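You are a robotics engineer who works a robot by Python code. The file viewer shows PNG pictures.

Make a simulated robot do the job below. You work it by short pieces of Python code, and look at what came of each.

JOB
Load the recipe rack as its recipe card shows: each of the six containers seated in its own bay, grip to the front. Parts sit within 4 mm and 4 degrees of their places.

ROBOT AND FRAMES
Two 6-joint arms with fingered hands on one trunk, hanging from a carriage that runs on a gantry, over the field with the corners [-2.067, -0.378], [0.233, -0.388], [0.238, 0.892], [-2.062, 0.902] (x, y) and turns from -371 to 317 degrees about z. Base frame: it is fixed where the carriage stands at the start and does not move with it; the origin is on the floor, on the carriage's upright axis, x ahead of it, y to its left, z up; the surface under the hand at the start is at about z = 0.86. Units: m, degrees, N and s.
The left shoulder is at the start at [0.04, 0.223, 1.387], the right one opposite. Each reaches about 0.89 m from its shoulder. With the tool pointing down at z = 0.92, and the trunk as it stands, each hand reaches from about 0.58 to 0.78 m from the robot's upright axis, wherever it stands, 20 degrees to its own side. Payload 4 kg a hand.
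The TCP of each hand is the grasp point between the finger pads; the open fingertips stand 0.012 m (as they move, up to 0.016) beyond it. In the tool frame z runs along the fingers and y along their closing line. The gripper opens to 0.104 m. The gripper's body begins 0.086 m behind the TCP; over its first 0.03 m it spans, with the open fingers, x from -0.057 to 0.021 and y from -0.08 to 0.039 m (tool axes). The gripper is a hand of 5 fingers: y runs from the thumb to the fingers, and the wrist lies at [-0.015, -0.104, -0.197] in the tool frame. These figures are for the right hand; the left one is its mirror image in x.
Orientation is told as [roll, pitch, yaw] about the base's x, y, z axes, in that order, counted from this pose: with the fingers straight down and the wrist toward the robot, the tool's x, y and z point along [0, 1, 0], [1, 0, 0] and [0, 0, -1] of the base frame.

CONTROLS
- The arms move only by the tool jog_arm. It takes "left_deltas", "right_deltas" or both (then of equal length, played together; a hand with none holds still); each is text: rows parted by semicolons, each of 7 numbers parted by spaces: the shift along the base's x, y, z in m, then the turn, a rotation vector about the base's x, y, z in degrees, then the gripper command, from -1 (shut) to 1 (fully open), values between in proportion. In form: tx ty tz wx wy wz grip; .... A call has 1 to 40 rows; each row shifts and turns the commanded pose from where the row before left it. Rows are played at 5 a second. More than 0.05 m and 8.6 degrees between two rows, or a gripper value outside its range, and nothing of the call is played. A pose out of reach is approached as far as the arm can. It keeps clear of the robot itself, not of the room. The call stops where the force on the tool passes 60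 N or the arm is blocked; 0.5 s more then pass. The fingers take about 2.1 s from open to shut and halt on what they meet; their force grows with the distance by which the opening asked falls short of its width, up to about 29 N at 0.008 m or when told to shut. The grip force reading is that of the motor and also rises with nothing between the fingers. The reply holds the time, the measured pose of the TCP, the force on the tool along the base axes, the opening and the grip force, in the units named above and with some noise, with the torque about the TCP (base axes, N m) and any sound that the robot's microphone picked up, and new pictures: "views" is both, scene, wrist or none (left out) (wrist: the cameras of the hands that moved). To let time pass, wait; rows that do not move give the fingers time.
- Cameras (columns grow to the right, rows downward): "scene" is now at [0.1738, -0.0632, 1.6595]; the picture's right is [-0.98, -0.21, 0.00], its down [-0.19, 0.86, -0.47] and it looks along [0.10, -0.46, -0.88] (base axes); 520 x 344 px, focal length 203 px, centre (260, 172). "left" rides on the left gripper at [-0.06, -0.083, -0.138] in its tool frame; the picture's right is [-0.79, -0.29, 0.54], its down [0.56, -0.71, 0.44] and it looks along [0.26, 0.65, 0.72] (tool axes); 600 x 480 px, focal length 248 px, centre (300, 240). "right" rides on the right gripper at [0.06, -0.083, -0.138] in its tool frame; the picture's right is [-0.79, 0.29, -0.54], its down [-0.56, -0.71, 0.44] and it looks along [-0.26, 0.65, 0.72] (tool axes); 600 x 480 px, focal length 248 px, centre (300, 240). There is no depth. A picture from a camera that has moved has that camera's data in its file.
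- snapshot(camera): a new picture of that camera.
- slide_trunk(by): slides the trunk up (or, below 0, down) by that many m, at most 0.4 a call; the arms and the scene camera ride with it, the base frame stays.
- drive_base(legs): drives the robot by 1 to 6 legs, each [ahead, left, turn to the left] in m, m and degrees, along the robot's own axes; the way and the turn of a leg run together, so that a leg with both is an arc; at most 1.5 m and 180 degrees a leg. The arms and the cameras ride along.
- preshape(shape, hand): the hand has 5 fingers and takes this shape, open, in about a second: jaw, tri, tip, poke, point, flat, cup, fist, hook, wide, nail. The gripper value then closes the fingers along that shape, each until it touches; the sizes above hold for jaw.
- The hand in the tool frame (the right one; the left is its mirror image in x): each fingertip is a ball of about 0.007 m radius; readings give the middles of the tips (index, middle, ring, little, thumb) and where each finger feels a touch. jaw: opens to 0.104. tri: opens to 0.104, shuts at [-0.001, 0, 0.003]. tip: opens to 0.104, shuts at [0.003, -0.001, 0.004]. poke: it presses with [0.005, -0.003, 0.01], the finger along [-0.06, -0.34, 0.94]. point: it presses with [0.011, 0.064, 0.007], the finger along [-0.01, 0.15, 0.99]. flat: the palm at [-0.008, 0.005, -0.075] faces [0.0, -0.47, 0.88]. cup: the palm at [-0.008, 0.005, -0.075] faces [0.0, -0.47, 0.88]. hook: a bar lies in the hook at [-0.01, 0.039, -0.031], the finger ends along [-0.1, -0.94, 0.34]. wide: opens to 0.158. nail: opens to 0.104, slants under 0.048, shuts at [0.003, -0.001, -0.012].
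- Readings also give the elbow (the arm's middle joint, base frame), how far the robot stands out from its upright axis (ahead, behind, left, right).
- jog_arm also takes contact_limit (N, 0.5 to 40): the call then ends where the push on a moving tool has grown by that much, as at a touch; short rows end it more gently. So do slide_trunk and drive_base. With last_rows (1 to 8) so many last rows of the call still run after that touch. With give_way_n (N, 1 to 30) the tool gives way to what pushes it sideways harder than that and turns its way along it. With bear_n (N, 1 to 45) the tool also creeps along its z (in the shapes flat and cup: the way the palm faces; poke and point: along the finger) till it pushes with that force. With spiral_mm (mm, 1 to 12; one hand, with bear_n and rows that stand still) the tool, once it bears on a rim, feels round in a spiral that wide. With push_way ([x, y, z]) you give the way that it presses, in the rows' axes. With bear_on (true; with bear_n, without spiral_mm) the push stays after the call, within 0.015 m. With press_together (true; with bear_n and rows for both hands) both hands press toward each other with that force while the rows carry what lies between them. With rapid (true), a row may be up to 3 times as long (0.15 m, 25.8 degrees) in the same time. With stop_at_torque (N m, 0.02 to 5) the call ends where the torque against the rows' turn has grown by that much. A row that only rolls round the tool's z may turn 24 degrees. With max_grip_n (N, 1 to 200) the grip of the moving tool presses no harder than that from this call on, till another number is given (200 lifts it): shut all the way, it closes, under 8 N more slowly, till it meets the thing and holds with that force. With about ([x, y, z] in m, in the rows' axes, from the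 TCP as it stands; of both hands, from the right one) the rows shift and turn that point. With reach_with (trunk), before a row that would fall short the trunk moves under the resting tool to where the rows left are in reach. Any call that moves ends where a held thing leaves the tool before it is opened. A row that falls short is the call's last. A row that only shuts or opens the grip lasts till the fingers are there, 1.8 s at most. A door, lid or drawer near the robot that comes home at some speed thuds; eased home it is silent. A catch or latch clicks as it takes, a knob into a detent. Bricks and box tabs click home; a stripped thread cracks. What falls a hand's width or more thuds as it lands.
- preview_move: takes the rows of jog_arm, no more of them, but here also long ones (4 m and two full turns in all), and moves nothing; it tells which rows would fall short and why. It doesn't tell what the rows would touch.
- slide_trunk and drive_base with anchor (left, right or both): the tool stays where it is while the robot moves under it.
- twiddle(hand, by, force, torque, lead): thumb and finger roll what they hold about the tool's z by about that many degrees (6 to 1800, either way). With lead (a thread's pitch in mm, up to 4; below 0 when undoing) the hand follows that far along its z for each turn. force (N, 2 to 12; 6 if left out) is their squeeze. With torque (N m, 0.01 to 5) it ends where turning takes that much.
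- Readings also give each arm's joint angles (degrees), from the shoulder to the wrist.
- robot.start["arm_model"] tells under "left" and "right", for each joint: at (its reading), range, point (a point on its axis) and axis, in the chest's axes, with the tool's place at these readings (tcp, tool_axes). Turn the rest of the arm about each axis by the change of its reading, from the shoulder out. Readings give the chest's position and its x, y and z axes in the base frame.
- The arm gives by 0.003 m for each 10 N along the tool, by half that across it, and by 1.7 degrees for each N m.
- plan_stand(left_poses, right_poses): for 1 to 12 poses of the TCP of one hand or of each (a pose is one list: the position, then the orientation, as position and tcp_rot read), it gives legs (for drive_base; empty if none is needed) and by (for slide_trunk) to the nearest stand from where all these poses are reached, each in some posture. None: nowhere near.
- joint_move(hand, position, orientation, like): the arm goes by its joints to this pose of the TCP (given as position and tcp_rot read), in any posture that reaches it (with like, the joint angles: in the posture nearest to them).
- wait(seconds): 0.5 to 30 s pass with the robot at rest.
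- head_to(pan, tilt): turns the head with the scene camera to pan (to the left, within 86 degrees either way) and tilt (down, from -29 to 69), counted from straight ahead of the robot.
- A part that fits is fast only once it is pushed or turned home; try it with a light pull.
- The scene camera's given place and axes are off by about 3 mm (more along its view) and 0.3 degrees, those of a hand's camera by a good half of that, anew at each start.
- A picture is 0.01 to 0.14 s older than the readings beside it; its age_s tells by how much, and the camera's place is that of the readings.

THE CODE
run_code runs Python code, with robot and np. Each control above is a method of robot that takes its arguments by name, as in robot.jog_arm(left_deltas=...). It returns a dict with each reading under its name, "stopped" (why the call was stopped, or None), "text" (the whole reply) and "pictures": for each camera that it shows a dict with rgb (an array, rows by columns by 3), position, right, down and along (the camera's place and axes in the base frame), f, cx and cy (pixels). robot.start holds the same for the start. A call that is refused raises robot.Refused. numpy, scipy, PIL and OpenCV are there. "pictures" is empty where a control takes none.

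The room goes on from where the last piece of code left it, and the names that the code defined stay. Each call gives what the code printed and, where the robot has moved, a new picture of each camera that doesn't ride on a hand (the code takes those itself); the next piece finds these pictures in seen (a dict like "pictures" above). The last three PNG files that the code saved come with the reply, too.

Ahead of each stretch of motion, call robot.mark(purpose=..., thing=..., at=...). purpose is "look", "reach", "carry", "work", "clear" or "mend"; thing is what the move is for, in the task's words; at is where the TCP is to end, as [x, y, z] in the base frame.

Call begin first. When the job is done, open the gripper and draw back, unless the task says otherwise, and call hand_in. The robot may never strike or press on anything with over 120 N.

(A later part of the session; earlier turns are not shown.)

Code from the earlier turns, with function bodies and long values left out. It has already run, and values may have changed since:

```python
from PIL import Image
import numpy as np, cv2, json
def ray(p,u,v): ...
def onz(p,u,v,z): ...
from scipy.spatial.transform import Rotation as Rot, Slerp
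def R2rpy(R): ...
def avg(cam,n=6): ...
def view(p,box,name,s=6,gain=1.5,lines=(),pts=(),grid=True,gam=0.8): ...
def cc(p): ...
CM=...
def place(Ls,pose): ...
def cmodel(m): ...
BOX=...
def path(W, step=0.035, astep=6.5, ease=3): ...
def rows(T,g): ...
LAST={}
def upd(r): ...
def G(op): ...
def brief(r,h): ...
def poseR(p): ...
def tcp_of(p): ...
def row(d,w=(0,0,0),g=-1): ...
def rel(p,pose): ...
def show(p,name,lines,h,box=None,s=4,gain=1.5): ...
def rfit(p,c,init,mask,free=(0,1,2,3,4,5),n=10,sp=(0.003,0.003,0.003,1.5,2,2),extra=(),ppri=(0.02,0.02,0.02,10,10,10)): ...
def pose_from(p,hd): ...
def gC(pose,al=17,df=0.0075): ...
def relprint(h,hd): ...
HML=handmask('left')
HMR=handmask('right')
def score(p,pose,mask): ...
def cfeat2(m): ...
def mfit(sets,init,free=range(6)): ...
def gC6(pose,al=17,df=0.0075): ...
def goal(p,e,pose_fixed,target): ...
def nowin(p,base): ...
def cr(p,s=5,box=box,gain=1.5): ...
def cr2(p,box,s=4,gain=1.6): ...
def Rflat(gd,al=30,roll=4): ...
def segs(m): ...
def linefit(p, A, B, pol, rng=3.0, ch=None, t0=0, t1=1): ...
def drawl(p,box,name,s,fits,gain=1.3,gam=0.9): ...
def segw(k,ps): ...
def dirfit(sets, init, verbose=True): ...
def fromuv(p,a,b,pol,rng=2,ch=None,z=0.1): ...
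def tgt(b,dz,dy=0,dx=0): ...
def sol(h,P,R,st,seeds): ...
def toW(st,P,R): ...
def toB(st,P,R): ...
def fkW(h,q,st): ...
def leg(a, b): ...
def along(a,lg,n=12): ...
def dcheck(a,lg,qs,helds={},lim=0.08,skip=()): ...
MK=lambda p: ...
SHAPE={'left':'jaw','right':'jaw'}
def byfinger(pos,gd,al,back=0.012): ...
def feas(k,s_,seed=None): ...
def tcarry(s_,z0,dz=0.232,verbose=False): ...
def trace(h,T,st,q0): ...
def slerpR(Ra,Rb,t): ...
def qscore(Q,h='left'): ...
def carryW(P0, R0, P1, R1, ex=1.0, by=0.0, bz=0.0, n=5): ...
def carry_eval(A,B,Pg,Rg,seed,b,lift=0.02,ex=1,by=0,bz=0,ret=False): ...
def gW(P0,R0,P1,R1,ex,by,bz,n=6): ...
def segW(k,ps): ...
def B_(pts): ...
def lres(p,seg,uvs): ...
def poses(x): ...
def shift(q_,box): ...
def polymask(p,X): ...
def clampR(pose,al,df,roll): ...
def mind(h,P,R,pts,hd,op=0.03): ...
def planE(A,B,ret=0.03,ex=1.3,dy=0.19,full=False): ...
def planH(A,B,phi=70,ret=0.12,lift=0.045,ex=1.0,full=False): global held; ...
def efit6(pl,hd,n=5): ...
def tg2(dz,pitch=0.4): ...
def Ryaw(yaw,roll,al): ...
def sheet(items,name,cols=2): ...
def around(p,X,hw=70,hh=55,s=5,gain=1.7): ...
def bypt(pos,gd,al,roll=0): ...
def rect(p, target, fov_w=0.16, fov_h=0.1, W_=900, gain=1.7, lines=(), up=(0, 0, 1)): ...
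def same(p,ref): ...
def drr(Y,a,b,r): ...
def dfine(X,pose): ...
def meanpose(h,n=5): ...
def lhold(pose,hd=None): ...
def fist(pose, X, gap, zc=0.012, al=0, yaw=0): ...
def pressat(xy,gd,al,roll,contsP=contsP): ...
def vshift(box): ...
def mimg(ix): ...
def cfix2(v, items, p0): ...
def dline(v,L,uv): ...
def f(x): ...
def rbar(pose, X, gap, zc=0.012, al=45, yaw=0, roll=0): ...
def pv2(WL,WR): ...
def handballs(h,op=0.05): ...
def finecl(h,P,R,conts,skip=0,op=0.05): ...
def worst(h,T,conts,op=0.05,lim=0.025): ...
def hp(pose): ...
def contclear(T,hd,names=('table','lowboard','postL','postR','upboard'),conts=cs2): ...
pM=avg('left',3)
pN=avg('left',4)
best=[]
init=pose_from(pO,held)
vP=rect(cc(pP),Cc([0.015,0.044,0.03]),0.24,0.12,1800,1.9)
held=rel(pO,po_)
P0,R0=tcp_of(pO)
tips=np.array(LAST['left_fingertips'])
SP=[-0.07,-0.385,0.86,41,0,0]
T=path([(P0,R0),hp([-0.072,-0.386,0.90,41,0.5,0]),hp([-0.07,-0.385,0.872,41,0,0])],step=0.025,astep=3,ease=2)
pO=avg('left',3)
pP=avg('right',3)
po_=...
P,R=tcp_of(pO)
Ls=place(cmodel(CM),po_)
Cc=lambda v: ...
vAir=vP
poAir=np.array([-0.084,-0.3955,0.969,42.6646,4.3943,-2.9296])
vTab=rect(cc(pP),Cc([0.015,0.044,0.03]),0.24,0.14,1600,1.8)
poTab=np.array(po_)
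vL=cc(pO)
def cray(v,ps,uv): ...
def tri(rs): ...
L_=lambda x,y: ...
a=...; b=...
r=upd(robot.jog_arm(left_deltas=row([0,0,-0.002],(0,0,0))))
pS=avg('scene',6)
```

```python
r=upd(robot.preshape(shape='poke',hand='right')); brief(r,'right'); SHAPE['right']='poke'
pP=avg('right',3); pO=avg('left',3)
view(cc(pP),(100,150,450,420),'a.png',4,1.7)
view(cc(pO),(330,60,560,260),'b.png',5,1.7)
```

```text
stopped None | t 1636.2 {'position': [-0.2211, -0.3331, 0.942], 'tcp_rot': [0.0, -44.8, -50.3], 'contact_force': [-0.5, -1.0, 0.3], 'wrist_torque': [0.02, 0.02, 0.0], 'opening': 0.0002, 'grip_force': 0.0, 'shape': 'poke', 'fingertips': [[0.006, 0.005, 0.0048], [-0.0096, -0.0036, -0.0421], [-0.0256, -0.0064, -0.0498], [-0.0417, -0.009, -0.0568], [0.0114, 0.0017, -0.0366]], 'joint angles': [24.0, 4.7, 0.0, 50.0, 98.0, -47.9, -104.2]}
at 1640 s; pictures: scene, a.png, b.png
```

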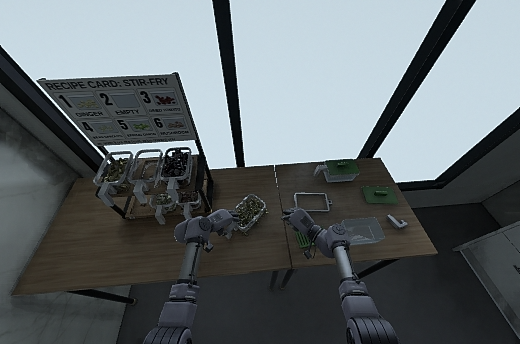

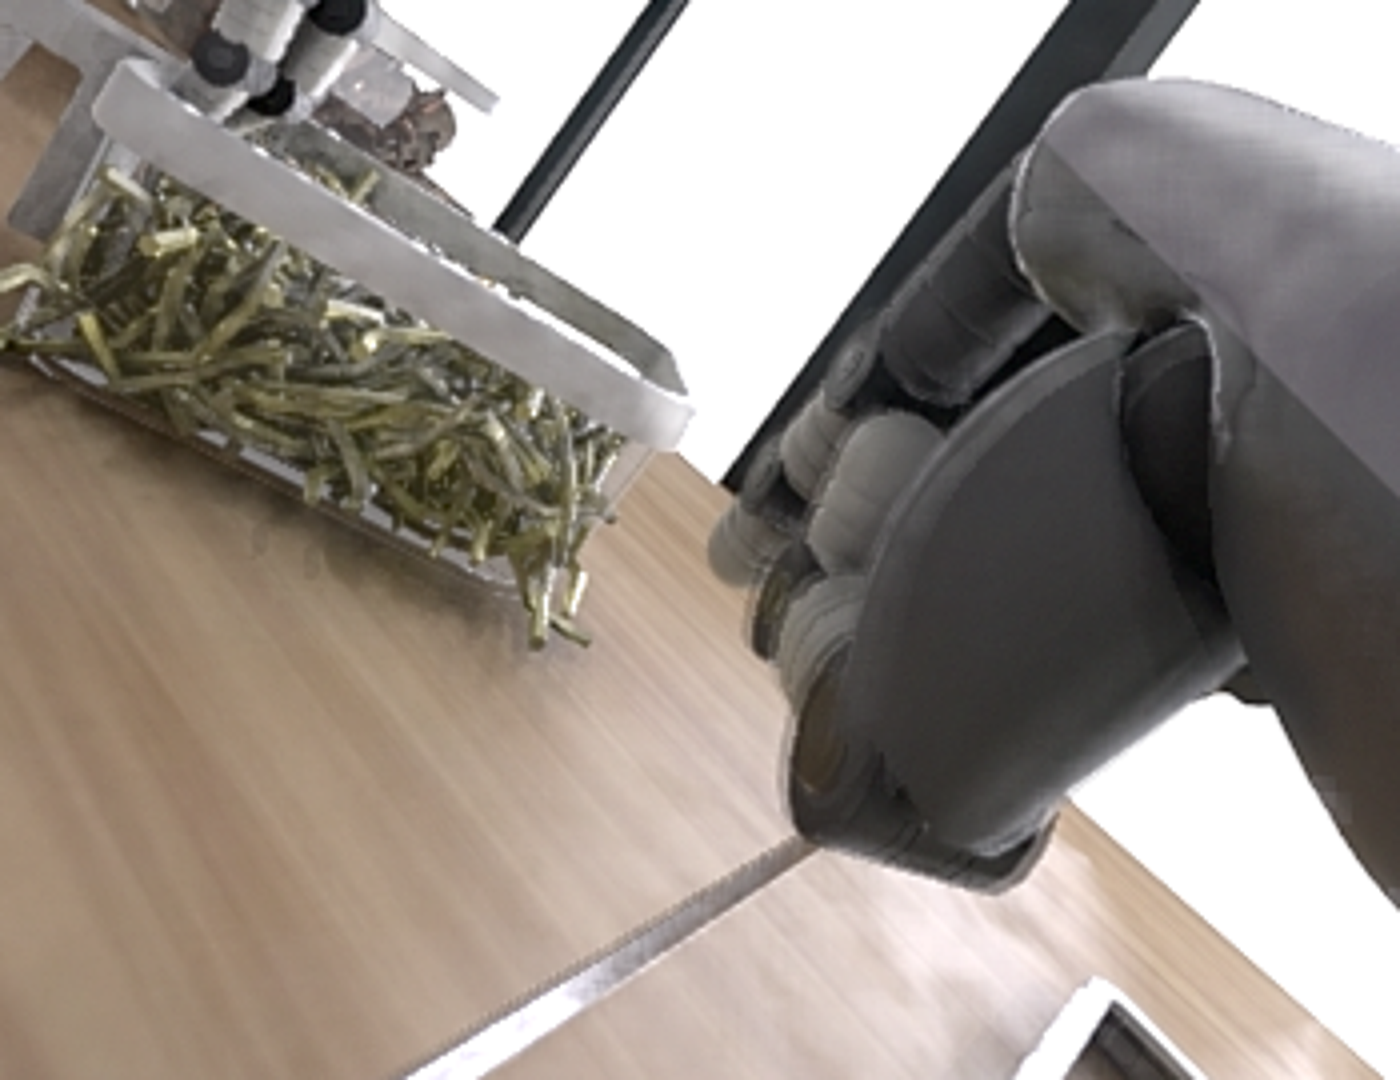

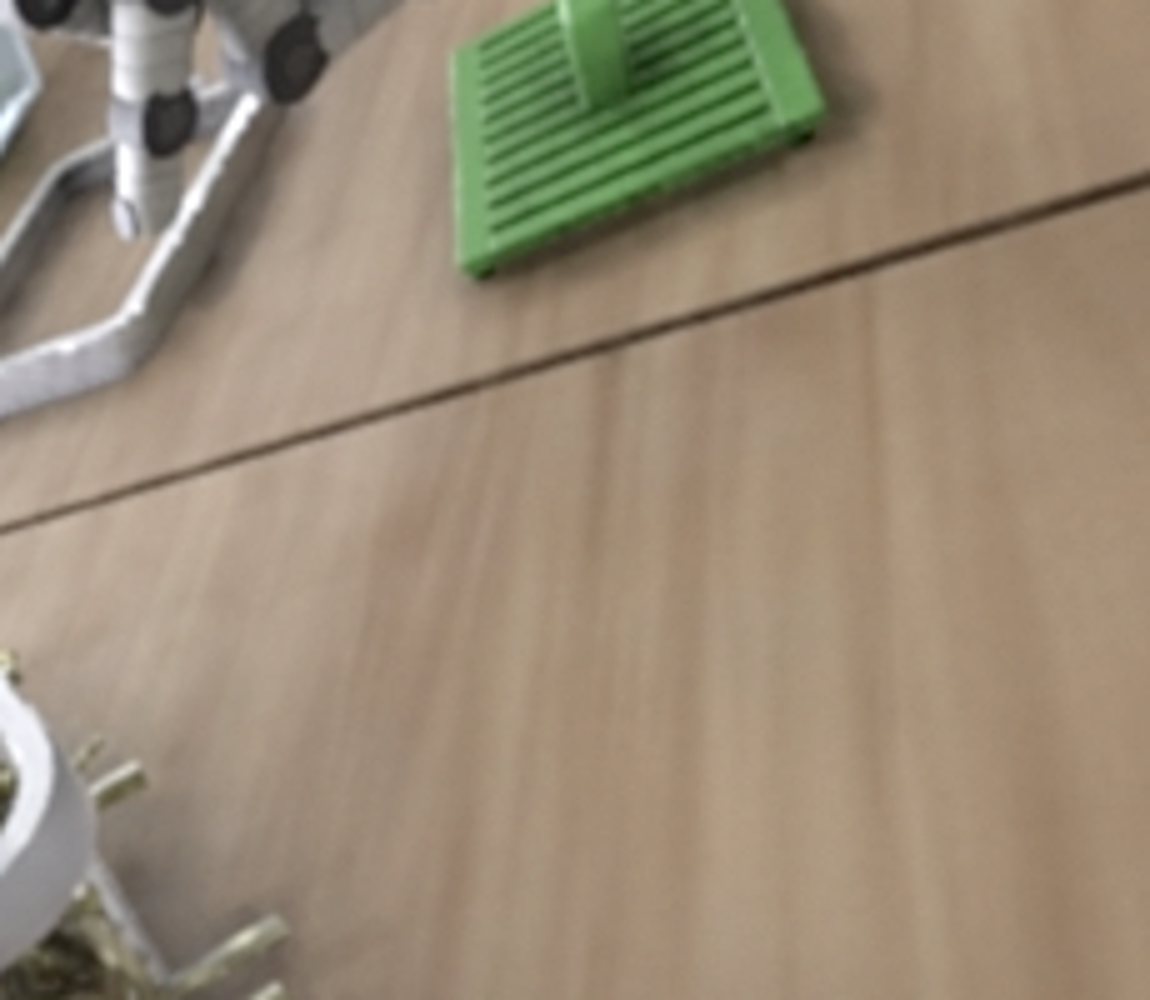

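```python
pc=cc(pO)
for n,(x,y) in dict(green1=(470,272),green2=(825,112),ring=(135,355)).items(): print(n,onz(pc,330+x/5,60+y/5,0.868).round(3))
po_=rfit(cc(pO),'sprout',po_,HML,n=3,sp=(0.001,0.001,0.001,1,1,1),extra=[(cc(pP),'sprout',HMR)],ppri=(0.004,0.004,0.002,3,2,2))
lev=[po_[0],po_[1],0.8595,po_[3]]
Pg,Rg,_=gC(lev,12,0.0095); P0,R0,_=meanpose('left',2); print(Pg-P0,Rot.from_matrix(Rg@R0.T).as_rotvec(degrees=True))
T=path([(P0,R0),(Pg,Rg)],step=0.004,astep=3,ease=1)
s=row([0,0,0.001],g=G(0.068))+'; '+rows([(T[0][0]+[0,0,0.001],T[0][1])]+T[1:],G(0.068))+'; '+row([0,0,0],g=-1)
r=upd(robot.jog_arm(left_deltas=s,max_grip_n=26)); brief(r,'left')
pO=avg('left',2); pP=avg('right',2)
po_=rfit(cc(pO),'sprout',po_,HML,n=4,sp=(0.001,0.001,0.001,1,1,1),extra=[(cc(pP),'sprout',HMR)],ppri=(0.004,0.004,0.002,3,2,2)); held=rel(pO,po_); relprint('left',held)
def tipsin(p,ps): P,R=tcp_of(p); return (((np.array(LAST['left_fingertips'])@R.T+P)-np.array(ps[:3]))@poseR(ps)-[CM['L']/2+CM['hl'],0,CM['H']]).round(4)
print(tipsin(pO,po_),LAST['right_fingertips'])
Image.fromarray(rect(cc(pP),Cc([0.015,0.044,0.03]),0.24,0.14,1600,1.8,place(cmodel(CM),po_))['rgb']).save('a.png')
```

```text
green1 [-0.275 -0.29   0.868]
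green2 [-0.288 -0.218  0.868]
ring [-0.299 -0.393  0.868]
  fit sprout [-0.069  -0.388   0.8601 42.4977  2.333   0.9559] score 79
[-0.003  -0.0009 -0.0054] [-1.8626 -1.4798  5.0617]
stopped None | t 1651.7 {'position': [0.0067, -0.3188, 0.9191], 'tcp_rot': [0.1, -12.4, -137.0], 'contact_force': [0.6, -1.9, 3.1], 'wrist_torque': [-0.28, 0.02, 0.07], 'opening': 0.0209, 'grip_force': 25.8, 'shape': 'jaw', 'fingertips': [[-0.0087, 0.0379, 0.0041], [0.0096, 0.0301, 0.0019], [0.0285, 0.0302, 0.0005], [0.0502, 0.0346, -0.0118], [0.0009, 0.0153, -0.0031]], 'touch': [[-0.0121, 0.0342, 0.004], [0.0077, 0.0253, 0.0021], None, [0.05, 0.0377, -0.0071], [0.0002, 0.0205, -0.0036]], 'joint angles': [18.0, -5.3, 0.0, 70.1, 32.4, -52.8, -53.3], "joints allow a turn about the tool's z of": [50.0, -20.0]}
["left joints allow a turn about the tool's z of: [50.0, -20.0]"]
  fit sprout [-0.0611 -0.3946  0.8609 48.5872  2.8916  0.0263] score 38
  in hand: s -0.0294 side -0.0006 d 0.0113 | yaw 5.7 pitch 7.5 roll 0.6
[[-0.0664  0.0118 -0.009 ]
 [-0.0602 -0.0072 -0.0082]
 [-0.062  -0.026  -0.0069]
 [-0.0664 -0.0474  0.0059]
 [-0.044  -0.0001 -0.0057]] [[0.0051, -0.0001, 0.003], [-0.0102, -0.0033, -0.0467], [-0.026, -0.0061, -0.0556], [-0.0422, -0.0096, -0.062], [0.0061, -0.0029, -0.0415]]
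at 1654 s; pictures: scene, a.png
```

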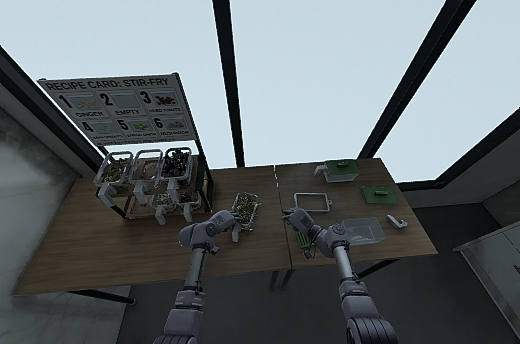

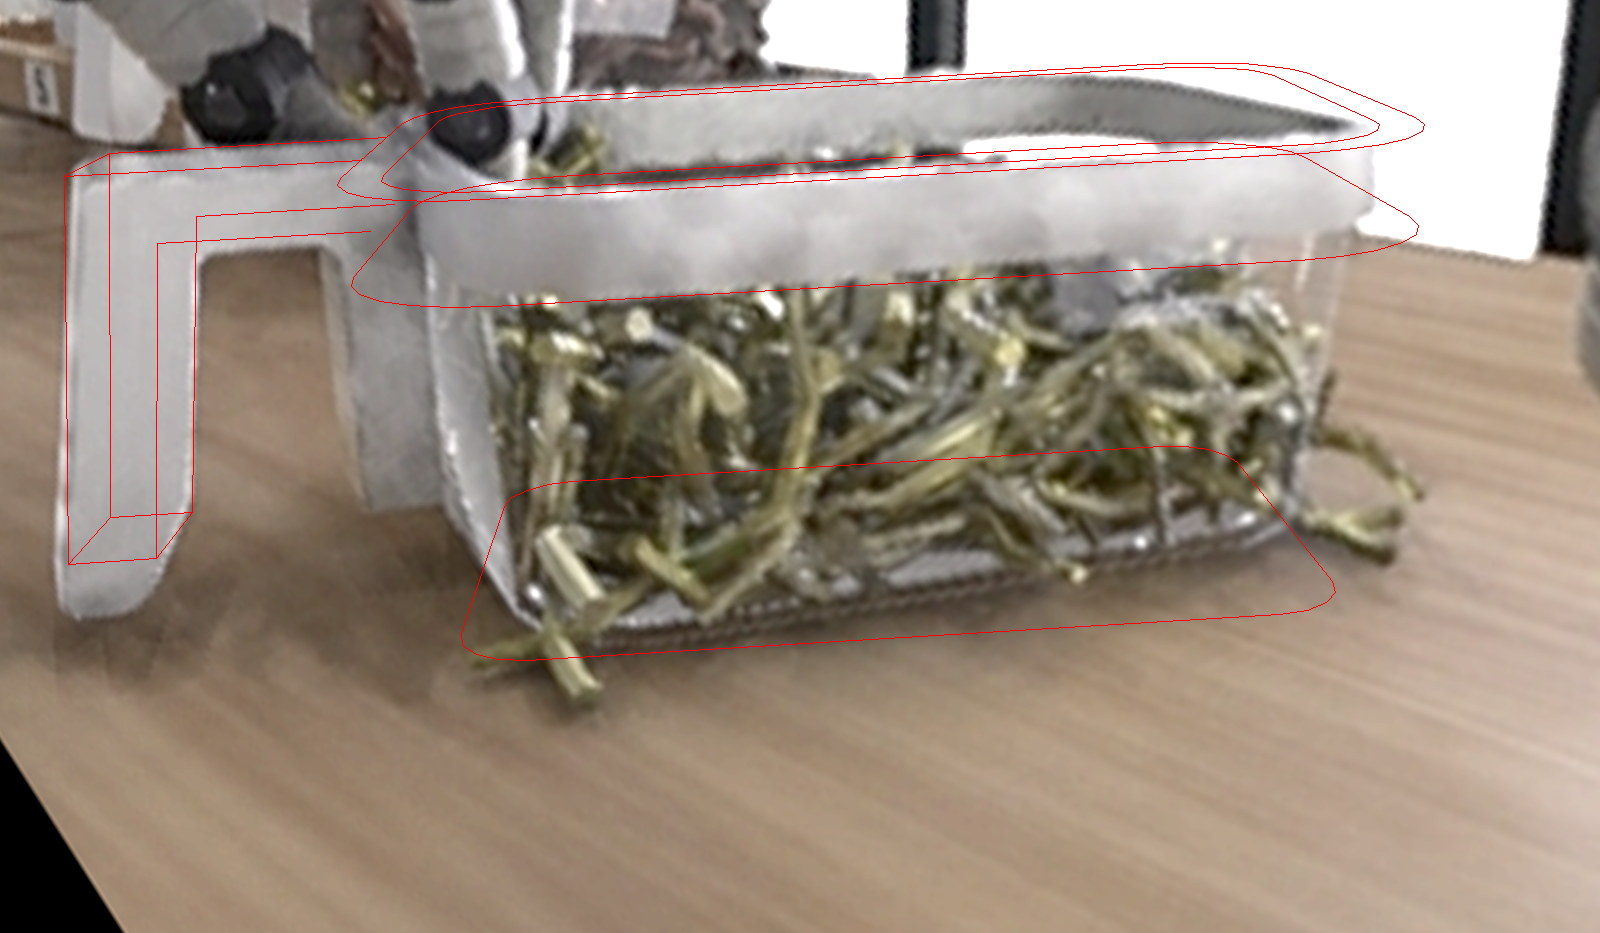

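```python
import inspect
pL=avg('left',3); pR=avg('right',3); pS=avg('scene',3)
view(cc(pL),(0,0,600,480),'a.png',2,1.5)
view(cc(pR),(0,0,600,480),'b.png',2,1.5)
view(pS,(0,0,520,344),'c.png',2,1.3)
print(tcp_of(pL)[0],R2rpy(tcp_of(pL)[1]))
print(LAST)
```

```text
[ 0.0069 -0.3188  0.9188] [   0.1042  -12.4081 -137.1402]
{'stopped': None, 't': 1651.7, 'left_position': [0.0067, -0.3188, 0.9191], 'left_tcp_rot': [0.1, -12.4, -137.0], 'left_contact_force': [0.6, -1.9, 3.1], 'left_wrist_torque': [-0.28, 0.02, 0.07], 'left_opening': 0.0209, 'left_grip_force': 25.8, 'left_shape': 'jaw', 'left_fingertips': [[-0.0087, 0.0379, 0.0041], [0.0096, 0.0301, 0.0019], [0.0285, 0.0302, 0.0005], [0.0502, 0.0346, -0.0118], [0.0009, 0.0153, -0.0031]], 'left_joint angles': [18.0, -5.3, 0.0, 70.1, 32.4, -52.8, -53.3], 'left_elbow': [0.116, 0.0802, 1.166], 'right_position': [-0.221, -0.3348, 0.9431], 'right_tcp_rot': [-0.1, -45.0, -50.2], 'right_contact_force': [-0.3, 0.3, 0.4], 'right_wrist_torque': [0.0, 0.03, 0.05], 'right_opening': 0.0002, 'right_grip_force': 0.0, 'right_shape': 'poke', 'right_fingertips': [[0.0051, -0.0001, 0.003], [-0.0102, -0.0033, -0.0467], [-0.026, -0.0061, -0.0556], [-0.0422, -0.0096, -0.062], [0.0061, -0.0029, -0.0415]], 'right_joint angles': [24.0, 4.7, 0.0, 50.0, 97.9, -47.9, -104.2], 'right_elbow': [-0.3288, 0.0908, 1.1832], 'trunk travel left (down, up)': [-0.656, 0.144], 'robot x, y, heading': [-0.0583, 0.2713, -95.6], 'stands out': [0.651, 0.094, 0.285, 0.32], 'chest position': [-0.0595, 0.2717, 1.4827], 'chest axes': [[-0.0958, -0.9954, 0.0005], [0.9954, -0.0958, 0.0002], [-0.0001, 0.0005, 1.0]], 'head pan, tilt': [0.0, 52.0], "left joints allow a turn about the tool's z of": [50.0, -20.0], 'left_mean force': [0.07, -0.46, -0.22], 'left_touch': [[-0.0121, 0.0342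, 0.004], [0.0077, 0.0253, 0.0021], None, [0.05, 0.0377, -0.0071], [0.0002, 0.0205, -0.0036]], 'right_mean force': [0.01, -0.28, 0.0], 'stopped in row 29 (left hand)': 'the held thing left the tool; the commanded pose is now the measured one', "right joints allow a turn about the tool's z of": [40.0, -20.0], 'right_touch': [None, None, [-0.0395, 0.0897, -0.0187], None, None], 'stopped in row 4 (right hand)': "the force on the tool changed by as much as was asked; the commanded pose now lies on the row's line, as far along as the tool got", 'stopped in row 7 (left hand)': "the force on the tool changed by as much as was asked; the commanded pose now lies on the row's line, as far along as the tool got", 'stopped in row 5 (left hand)': "the force on the tool changed by as much as was asked; the commanded pose now lies on the row's line, as far along as the tool got", 'stopped in row 10 (left hand)': "the force on the tool changed by as much as was asked; the commanded pose now lies on the row's line, as far along as the tool got", 'stopped in row 6 (left hand)': "the force on the tool changed by as much as was asked; the commanded pose now lies on the row's line, as far along as the tool got", 'stopped in row 9 (left hand)': "the force on the tool changed by as much as was asked; the commanded pose now lies on the row's line, as far along as the tool got", 'stopped in row 8 (left hand)': "the force on the tool changed by as much as was asked; the commanded pose now lies on the row's line, as far along as the tool got", 'left_still pressing with': 18}
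at 1664 s; pictures: a.png, b.png, c.png
```

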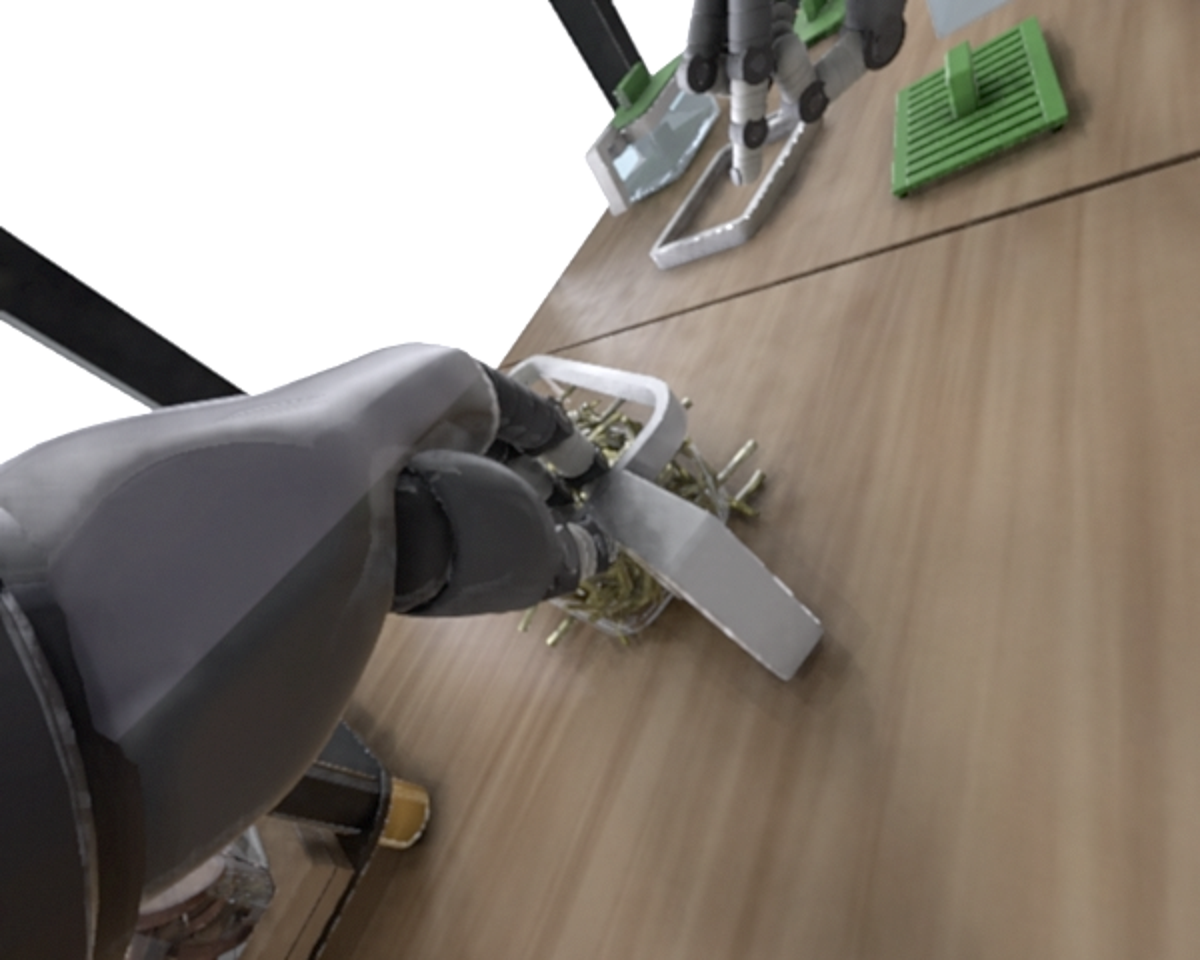

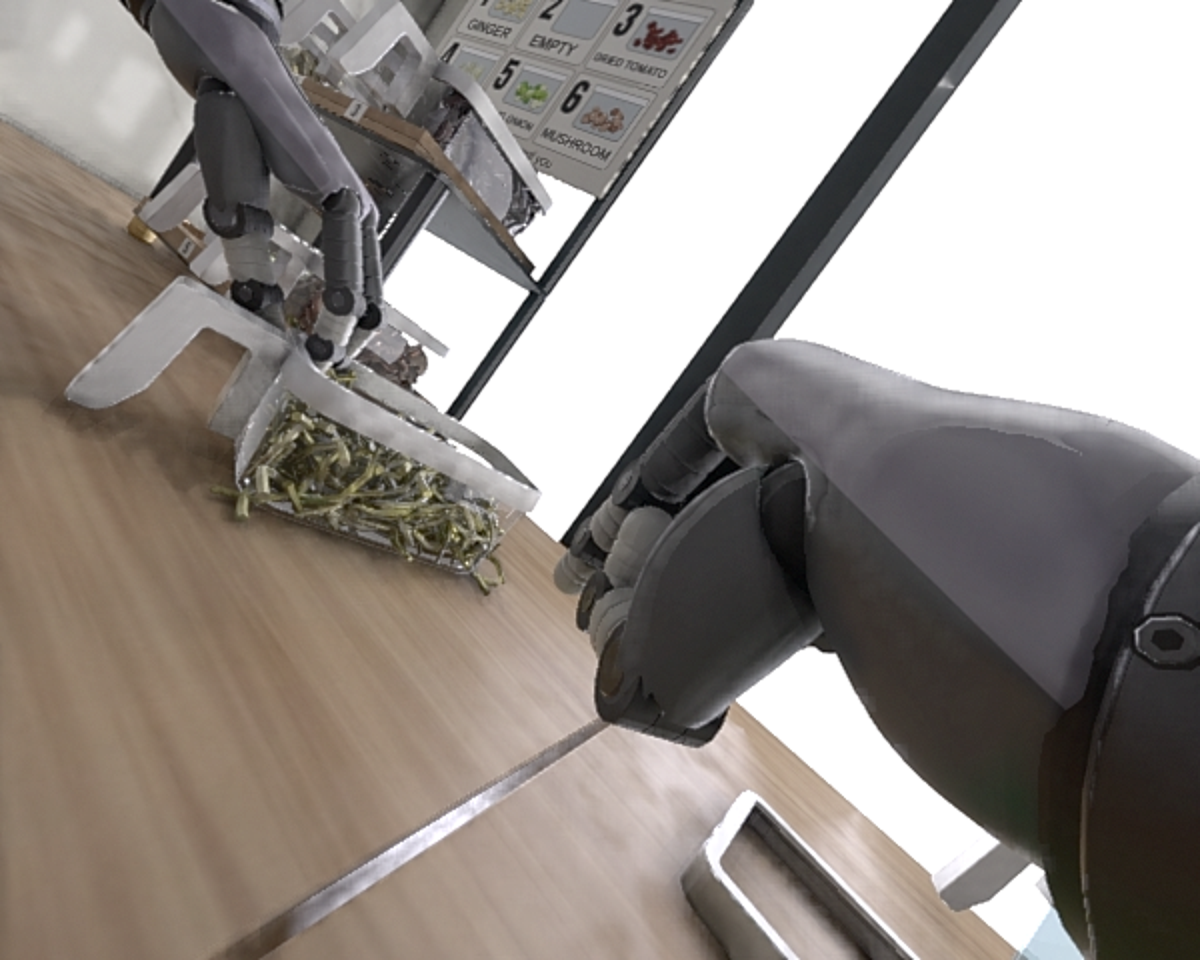

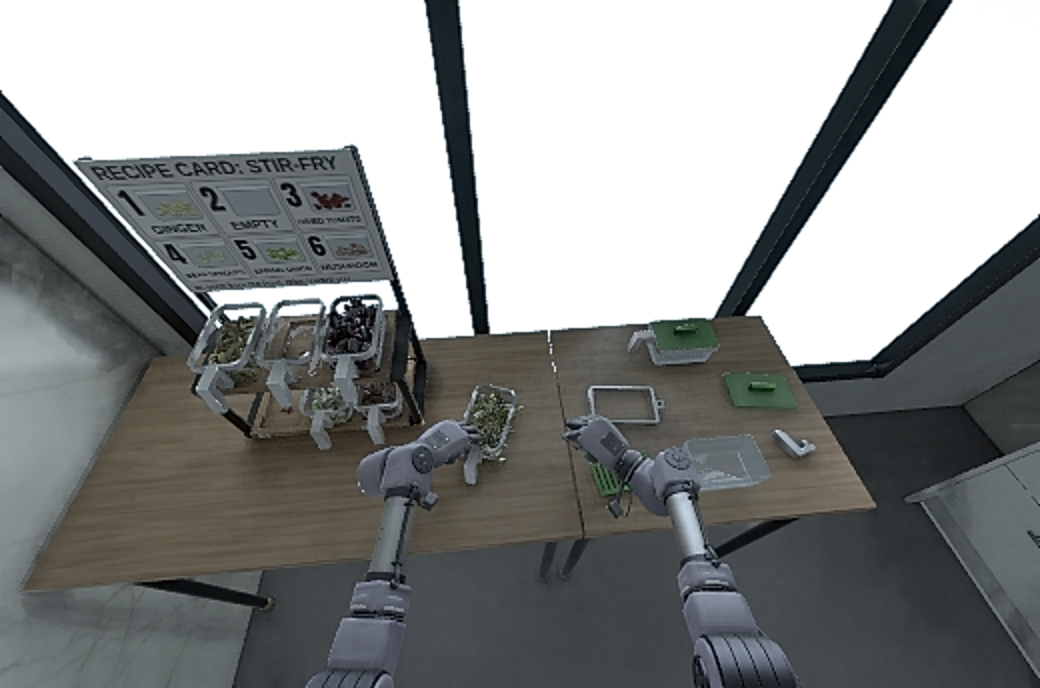

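```python
cL=cc(pL); cR=cc(pR)
# handle's bottom outer corners in the left picture and the right picture
a=onz(cL,[[790/2,680/2],[822/2,632/2]],0.869) if True else None
print(a)
b=onz(cR,[[68/2,397/2]],0.869); print(b)
rb=onz(cR,[[540/2,492/2]],0.9343); print(rb)
h0=np.mean(a,0)
best=[]
for yaw in np.arange(55,85,1.5):
    c0=h0-0.139*np.array([np.cos(np.radians(yaw)),np.sin(np.radians(yaw)),0])
    for dx in (-0.003,0,0.003):
        for dy in (-0.003,0,0.003):
            ps=[c0[0]+dx,c0[1]+dy,0.8605,yaw,0,0]
            best.append((score(cL,ps,HML)+score(cR,ps,HMR),ps))
best.sort(key=lambda x:-x[0]); print(best[:3])
ps=rfit(cL,'sprout',best[0][1],HML,extra=[(cR,'sprout',HMR)],ppri=(0.02,0.02,0.002,10,2,2))
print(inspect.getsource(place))
```

```text
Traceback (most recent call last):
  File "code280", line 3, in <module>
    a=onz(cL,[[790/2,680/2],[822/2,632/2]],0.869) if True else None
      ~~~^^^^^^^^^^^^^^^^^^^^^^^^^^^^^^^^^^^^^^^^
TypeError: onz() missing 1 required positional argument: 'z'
at 1664 s; pictures: none, as the robot has not moved
```

```python
a=[onz(cL,790/2,680/2,0.869),onz(cL,822/2,632/2,0.869)]
print(a)
b=onz(cR,68/2,397/2,0.869); print(b)
rb=onz(cR,540/2,492/2,0.9343); print(rb)
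h0=np.mean(a,0)
best=[]
for yaw in np.arange(55,85,1.5):
    c0=h0-0.139*np.array([np.cos(np.radians(yaw)),np.sin(np.radians(yaw)),0])
    for dx in (-0.003,0,0.003):
        for dy in (-0.003,0,0.003):
            ps=[c0[0]+dx,c0[1]+dy,0.8605,yaw,0,0]
            best.append((score(cL,ps,HML)+score(cR,ps,HMR),ps))
best.sort(key=lambda x:-x[0]); print(best[:3])
ps=rfit(cL,'sprout',best[0][1],HML,extra=[(cR,'sprout',HMR)],ppri=(0.02,0.02,0.002,10,2,2))
```

```text
[array([ 0.0098, -0.2758,  0.869 ]), array([-0.0085, -0.2697,  0.869 ])]
[-0.0131 -0.2691  0.869 ]
[-0.1158 -0.4496  0.9343]
[(39.304296016372376, [np.float64(-0.053960726729399874), np.float64(-0.3992163403552599), 0.8605, np.float64(65.5), 0, 0]), (38.93790168088056, [np.float64(-0.046859165922450596), np.float64(-0.40334899799266166), 0.8605, np.float64(70.0), 0, 0]), (38.36950568361384, [np.float64(-0.05362999286019168), np.float64(-0.4006818983333096), 0.8605, np.float64(67.0), 0, 0])]
  fit sprout [-0.049  -0.4021  0.8589 69.1518 -0.065   0.3794] score 97
at 1664 s; pictures: none, as the robot has not moved
```

```python
L_=place(cmodel(CM),ps)
view(cL,(240,150,440,360),'a.png',5,1.5,L_)
view(cR,(20,120,300,320),'b.png',4,1.5,L_)
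v=rect(cR,np.array(ps[:3])+[0,0,0.03],0.24,0.12,1200); Image.fromarray(v['rgb']).save('c.png')
print(tipsin(pL,ps))
```

```text
[[-0.0604  0.0025 -0.0104]
 [-0.0612 -0.0175 -0.0097]
 [-0.0694 -0.0345 -0.0082]
 [-0.0805 -0.0532  0.005 ]
 [-0.0435 -0.0166 -0.0081]]
at 1664 s; pictures: a.png, b.png, c.png
```

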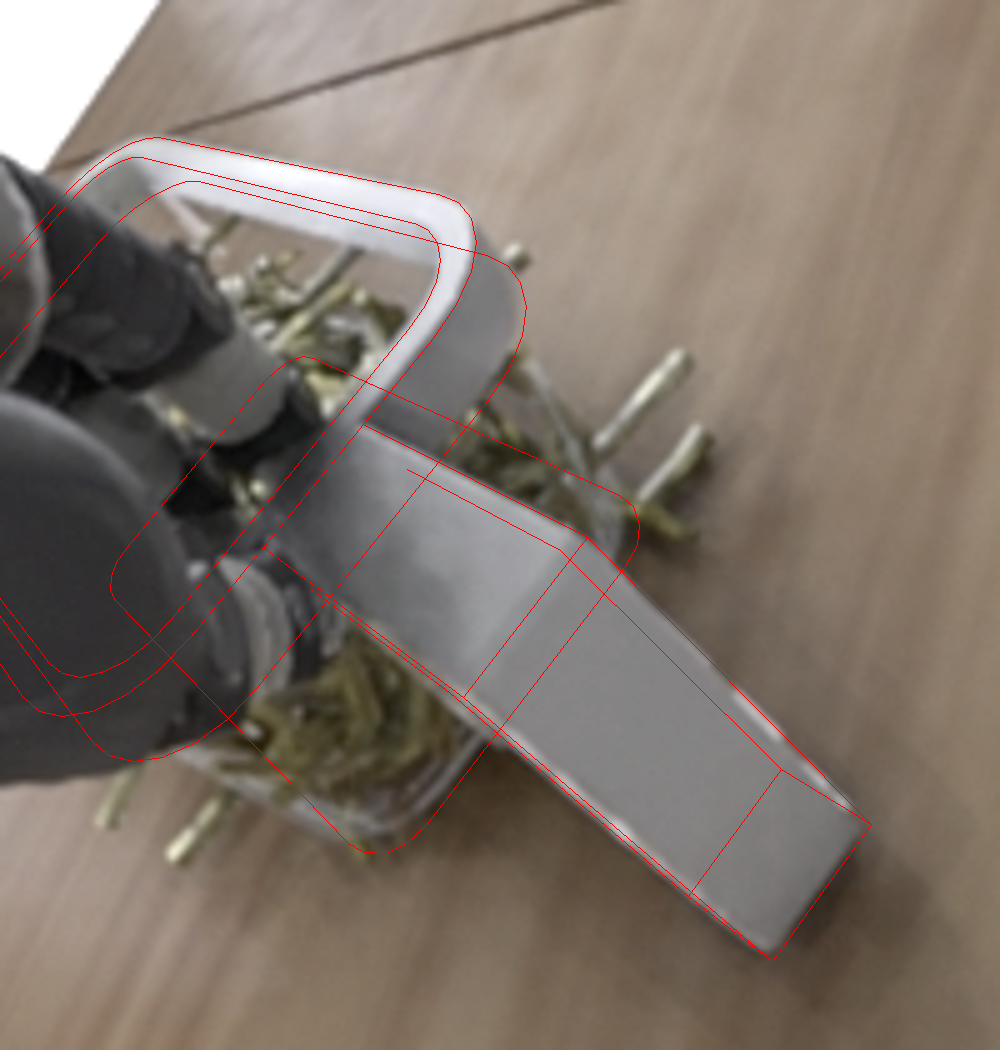

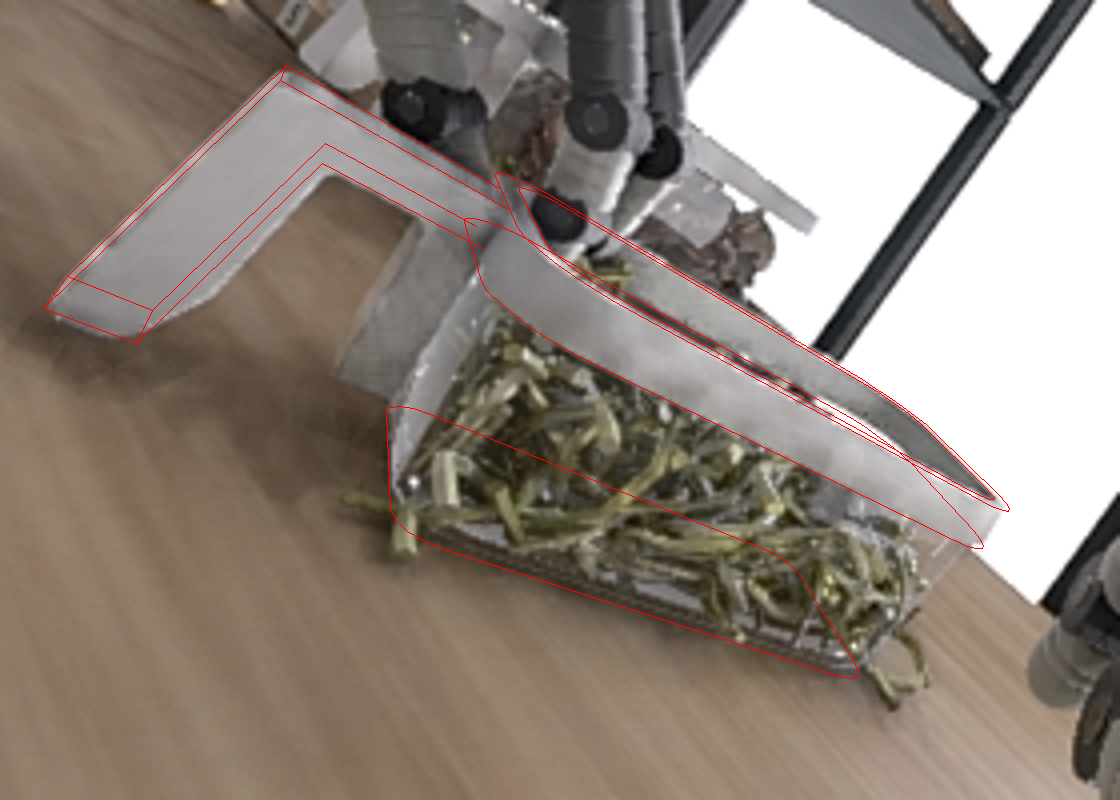

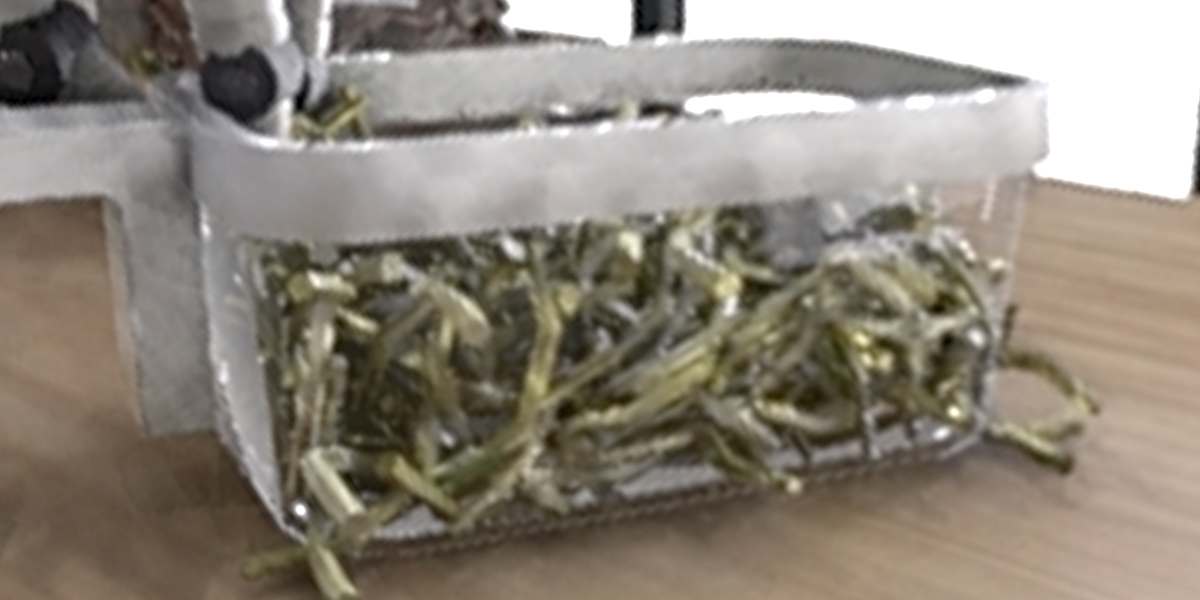

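```python
PS=np.array(ps); PS[2]=0.860; PS[4:]=0
def toC(X,ps=None):
    ps=PS if ps is None else ps
    return (np.array(X)-ps[:3])@poseR(ps)
def toW(Y,ps=None):
    ps=PS if ps is None else ps
    return np.array(Y)@poseR(ps).T+ps[:3]
pL=avg('left',5); pR=avg('right',5); cL=cc(pL); cR=cc(pR)
view(cL,(340,190,400,270),'a.png',12,1.7)
view(cR,(95,205,275,305),'b.png',8,1.7)
```

```text
at 1673 s; pictures: a.png, b.png
```

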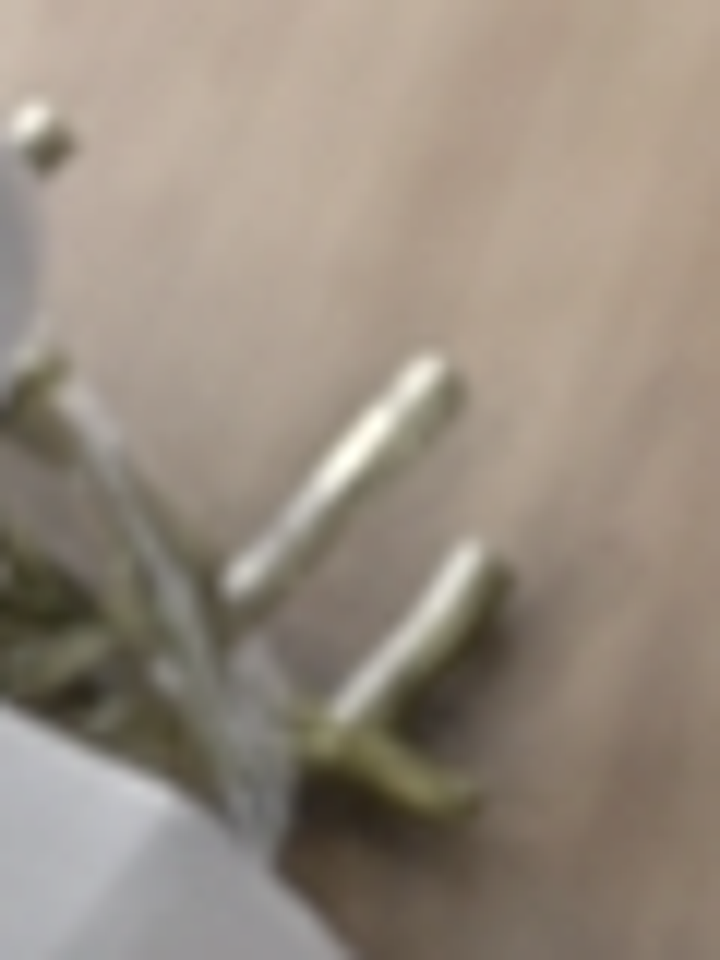

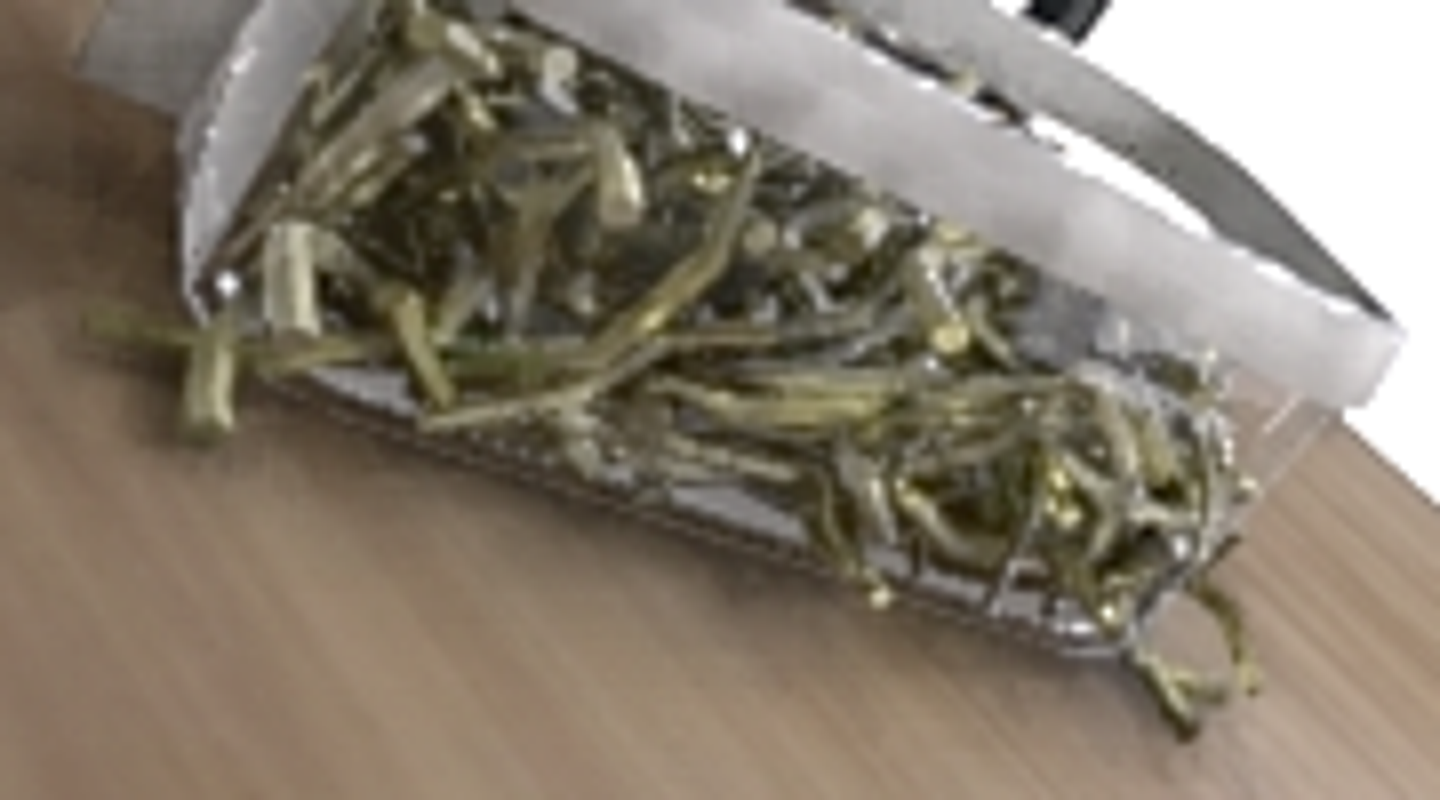

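```python
def T2(a,b):
    x,e=tri([ray(cL,*a),ray(cR,*b)]); return toC(x).round(4),round(e,4)
print('F3',T2((376.4,221.5),(131.9,245)),T2((359.6,240),(131.25,233.75)))
print('F2',T2((380,237.1),(121.25,257.5)),T2((369.2,249.6),(121.25,248.1)))
print('F1',T2((378.75,256.7),(106.25,245)))
print('?',T2((343.3,201),(95+620/8,205+200/8)),T2((343.3,201),(95+440/8,205+400/8)),T2((343.3,223),(95+440/8,205+400/8)),T2((343.3,223),(95+425/8,205+422/8)))
def onY(p,u,v,Y):
    o,d=ray(p,u,v); o=toC(o); d=d@poseR(PS); return (o+d*(Y-o[1])/d[1]).round(4)
for n,(u,v) in dict(a=(440,400),aroot=(400,295),b=(425,422),M=(880,597),Mroot=(815,480),B1=(1185,730),B1root=(1135,660),B2=(1250,690),B2root=(1200,590),B3=(1108,612)).items():
    print(n,[onY(cR,95+u/8,205+v/8,Y) for Y in (0.043,0.05,0.06)])
print(toC(cR['position']),toC(cL['position']))
```

```text
F3 (array([0.0709, 0.0632, 0.0208]), np.float64(0.0002)) (array([0.0701, 0.0406, 0.0214]), np.float64(0.0007))
F2 (array([0.0706, 0.0576, 0.0041]), np.float64(0.0003)) (array([0.0707, 0.0417, 0.0052]), np.float64(0.0004))
F1 (array([0.0818, 0.0402, 0.0026]), np.float64(0.0002))
? (array([0.0486, 0.0597, 0.0467]), np.float64(0.0006)) (array([0.0471, 0.0656, 0.0296]), np.float64(0.0135)) (array([0.0447, 0.0505, 0.0178]), np.float64(0.0078)) (array([0.0442, 0.0512, 0.0159]), np.float64(0.009))
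a [array([0.0469, 0.043 , 0.0082]), array([0.0494, 0.05  , 0.0114]), array([0.0529, 0.06  , 0.0159])]
aroot [array([0.0576, 0.043 , 0.0192]), array([0.0597, 0.05  , 0.022 ]), array([0.0628, 0.06  , 0.0261])]
b [array([0.0469, 0.043 , 0.0049]), array([0.0494, 0.05  , 0.0081]), array([0.0529, 0.06  , 0.0127])]
M [array([-0.0202,  0.043 ,  0.0013]), array([-0.0158,  0.05  ,  0.0047]), array([-0.0096,  0.06  ,  0.0094])]
Mroot [array([-0.0007,  0.043 ,  0.015 ]), array([0.0031, 0.05  , 0.018 ]), array([0.0085, 0.06  , 0.0222])]
B1 [array([-0.0837,  0.043 , -0.0047]), array([-0.0776,  0.05  , -0.0012]), array([-0.0688,  0.06  ,  0.0039])]
B1root [array([-0.066 ,  0.043 ,  0.0045]), array([-0.0604,  0.05  ,  0.0078]), array([-0.0523,  0.06  ,  0.0124])]
B2 [array([-0.0904,  0.043 ,  0.0059]), array([-0.0841,  0.05  ,  0.0091]), array([-0.075 ,  0.06  ,  0.0137])]
B2root [array([-0.0685,  0.043 ,  0.0197]), array([-0.0628,  0.05  ,  0.0225]), array([-0.0546,  0.06  ,  0.0266])]
B3 [array([-0.0558,  0.043 ,  0.0108]), array([-0.0505,  0.05  ,  0.0139]), array([-0.0428,  0.06  ,  0.0183])]
[0.1342 0.2916 0.1202] [ 0.223  -0.0177  0.1758]
at 1673 s; pictures: none, as the robot has not moved
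```

```python
print(BOX)
PR,RR=tcp_of(pR)
view(cL,(330,0,470,110),'a.png',8,1.5)
view(cR,(260,160,420,380),'b.png',5,1.5)
```

```text
{'table': ([-0.89, -0.72, 0.0], [0.87, -0.145, 0.86]), 'wall': ([0.876, -1, 0], [1.2, 1.5, 3]), 'window': ([-2, -1.0, 0], [1, -0.728, 3]), 'lowboard': ([0.103, -0.61, 0.86], [0.527, -0.416, 0.911]), 'upboard': ([0.103, -0.61, 1.08], [0.527, -0.416, 1.102]), 'postR': ([0.106, -0.442, 0.86], [0.126, -0.422, 1.08]), 'postL': ([0.504, -0.442, 0.86], [0.524, -0.422, 1.08]), 'postRb': ([0.104, -0.613, 0.86], [0.124, -0.593, 1.52]), 'postLb': ([0.504, -0.613, 0.86], [0.524, -0.593, 1.52]), 'card': ([0.11, -0.61, 1.2], [0.52, -0.588, 1.53]), 'greenbox': ([-0.6, -0.68, 0.86], [-0.36, -0.5, 0.975]), 'parts': ([-0.8, -0.52, 0.86], [-0.25, -0.19, 0.905])}
at 1673 s; pictures: a.png, b.png
```

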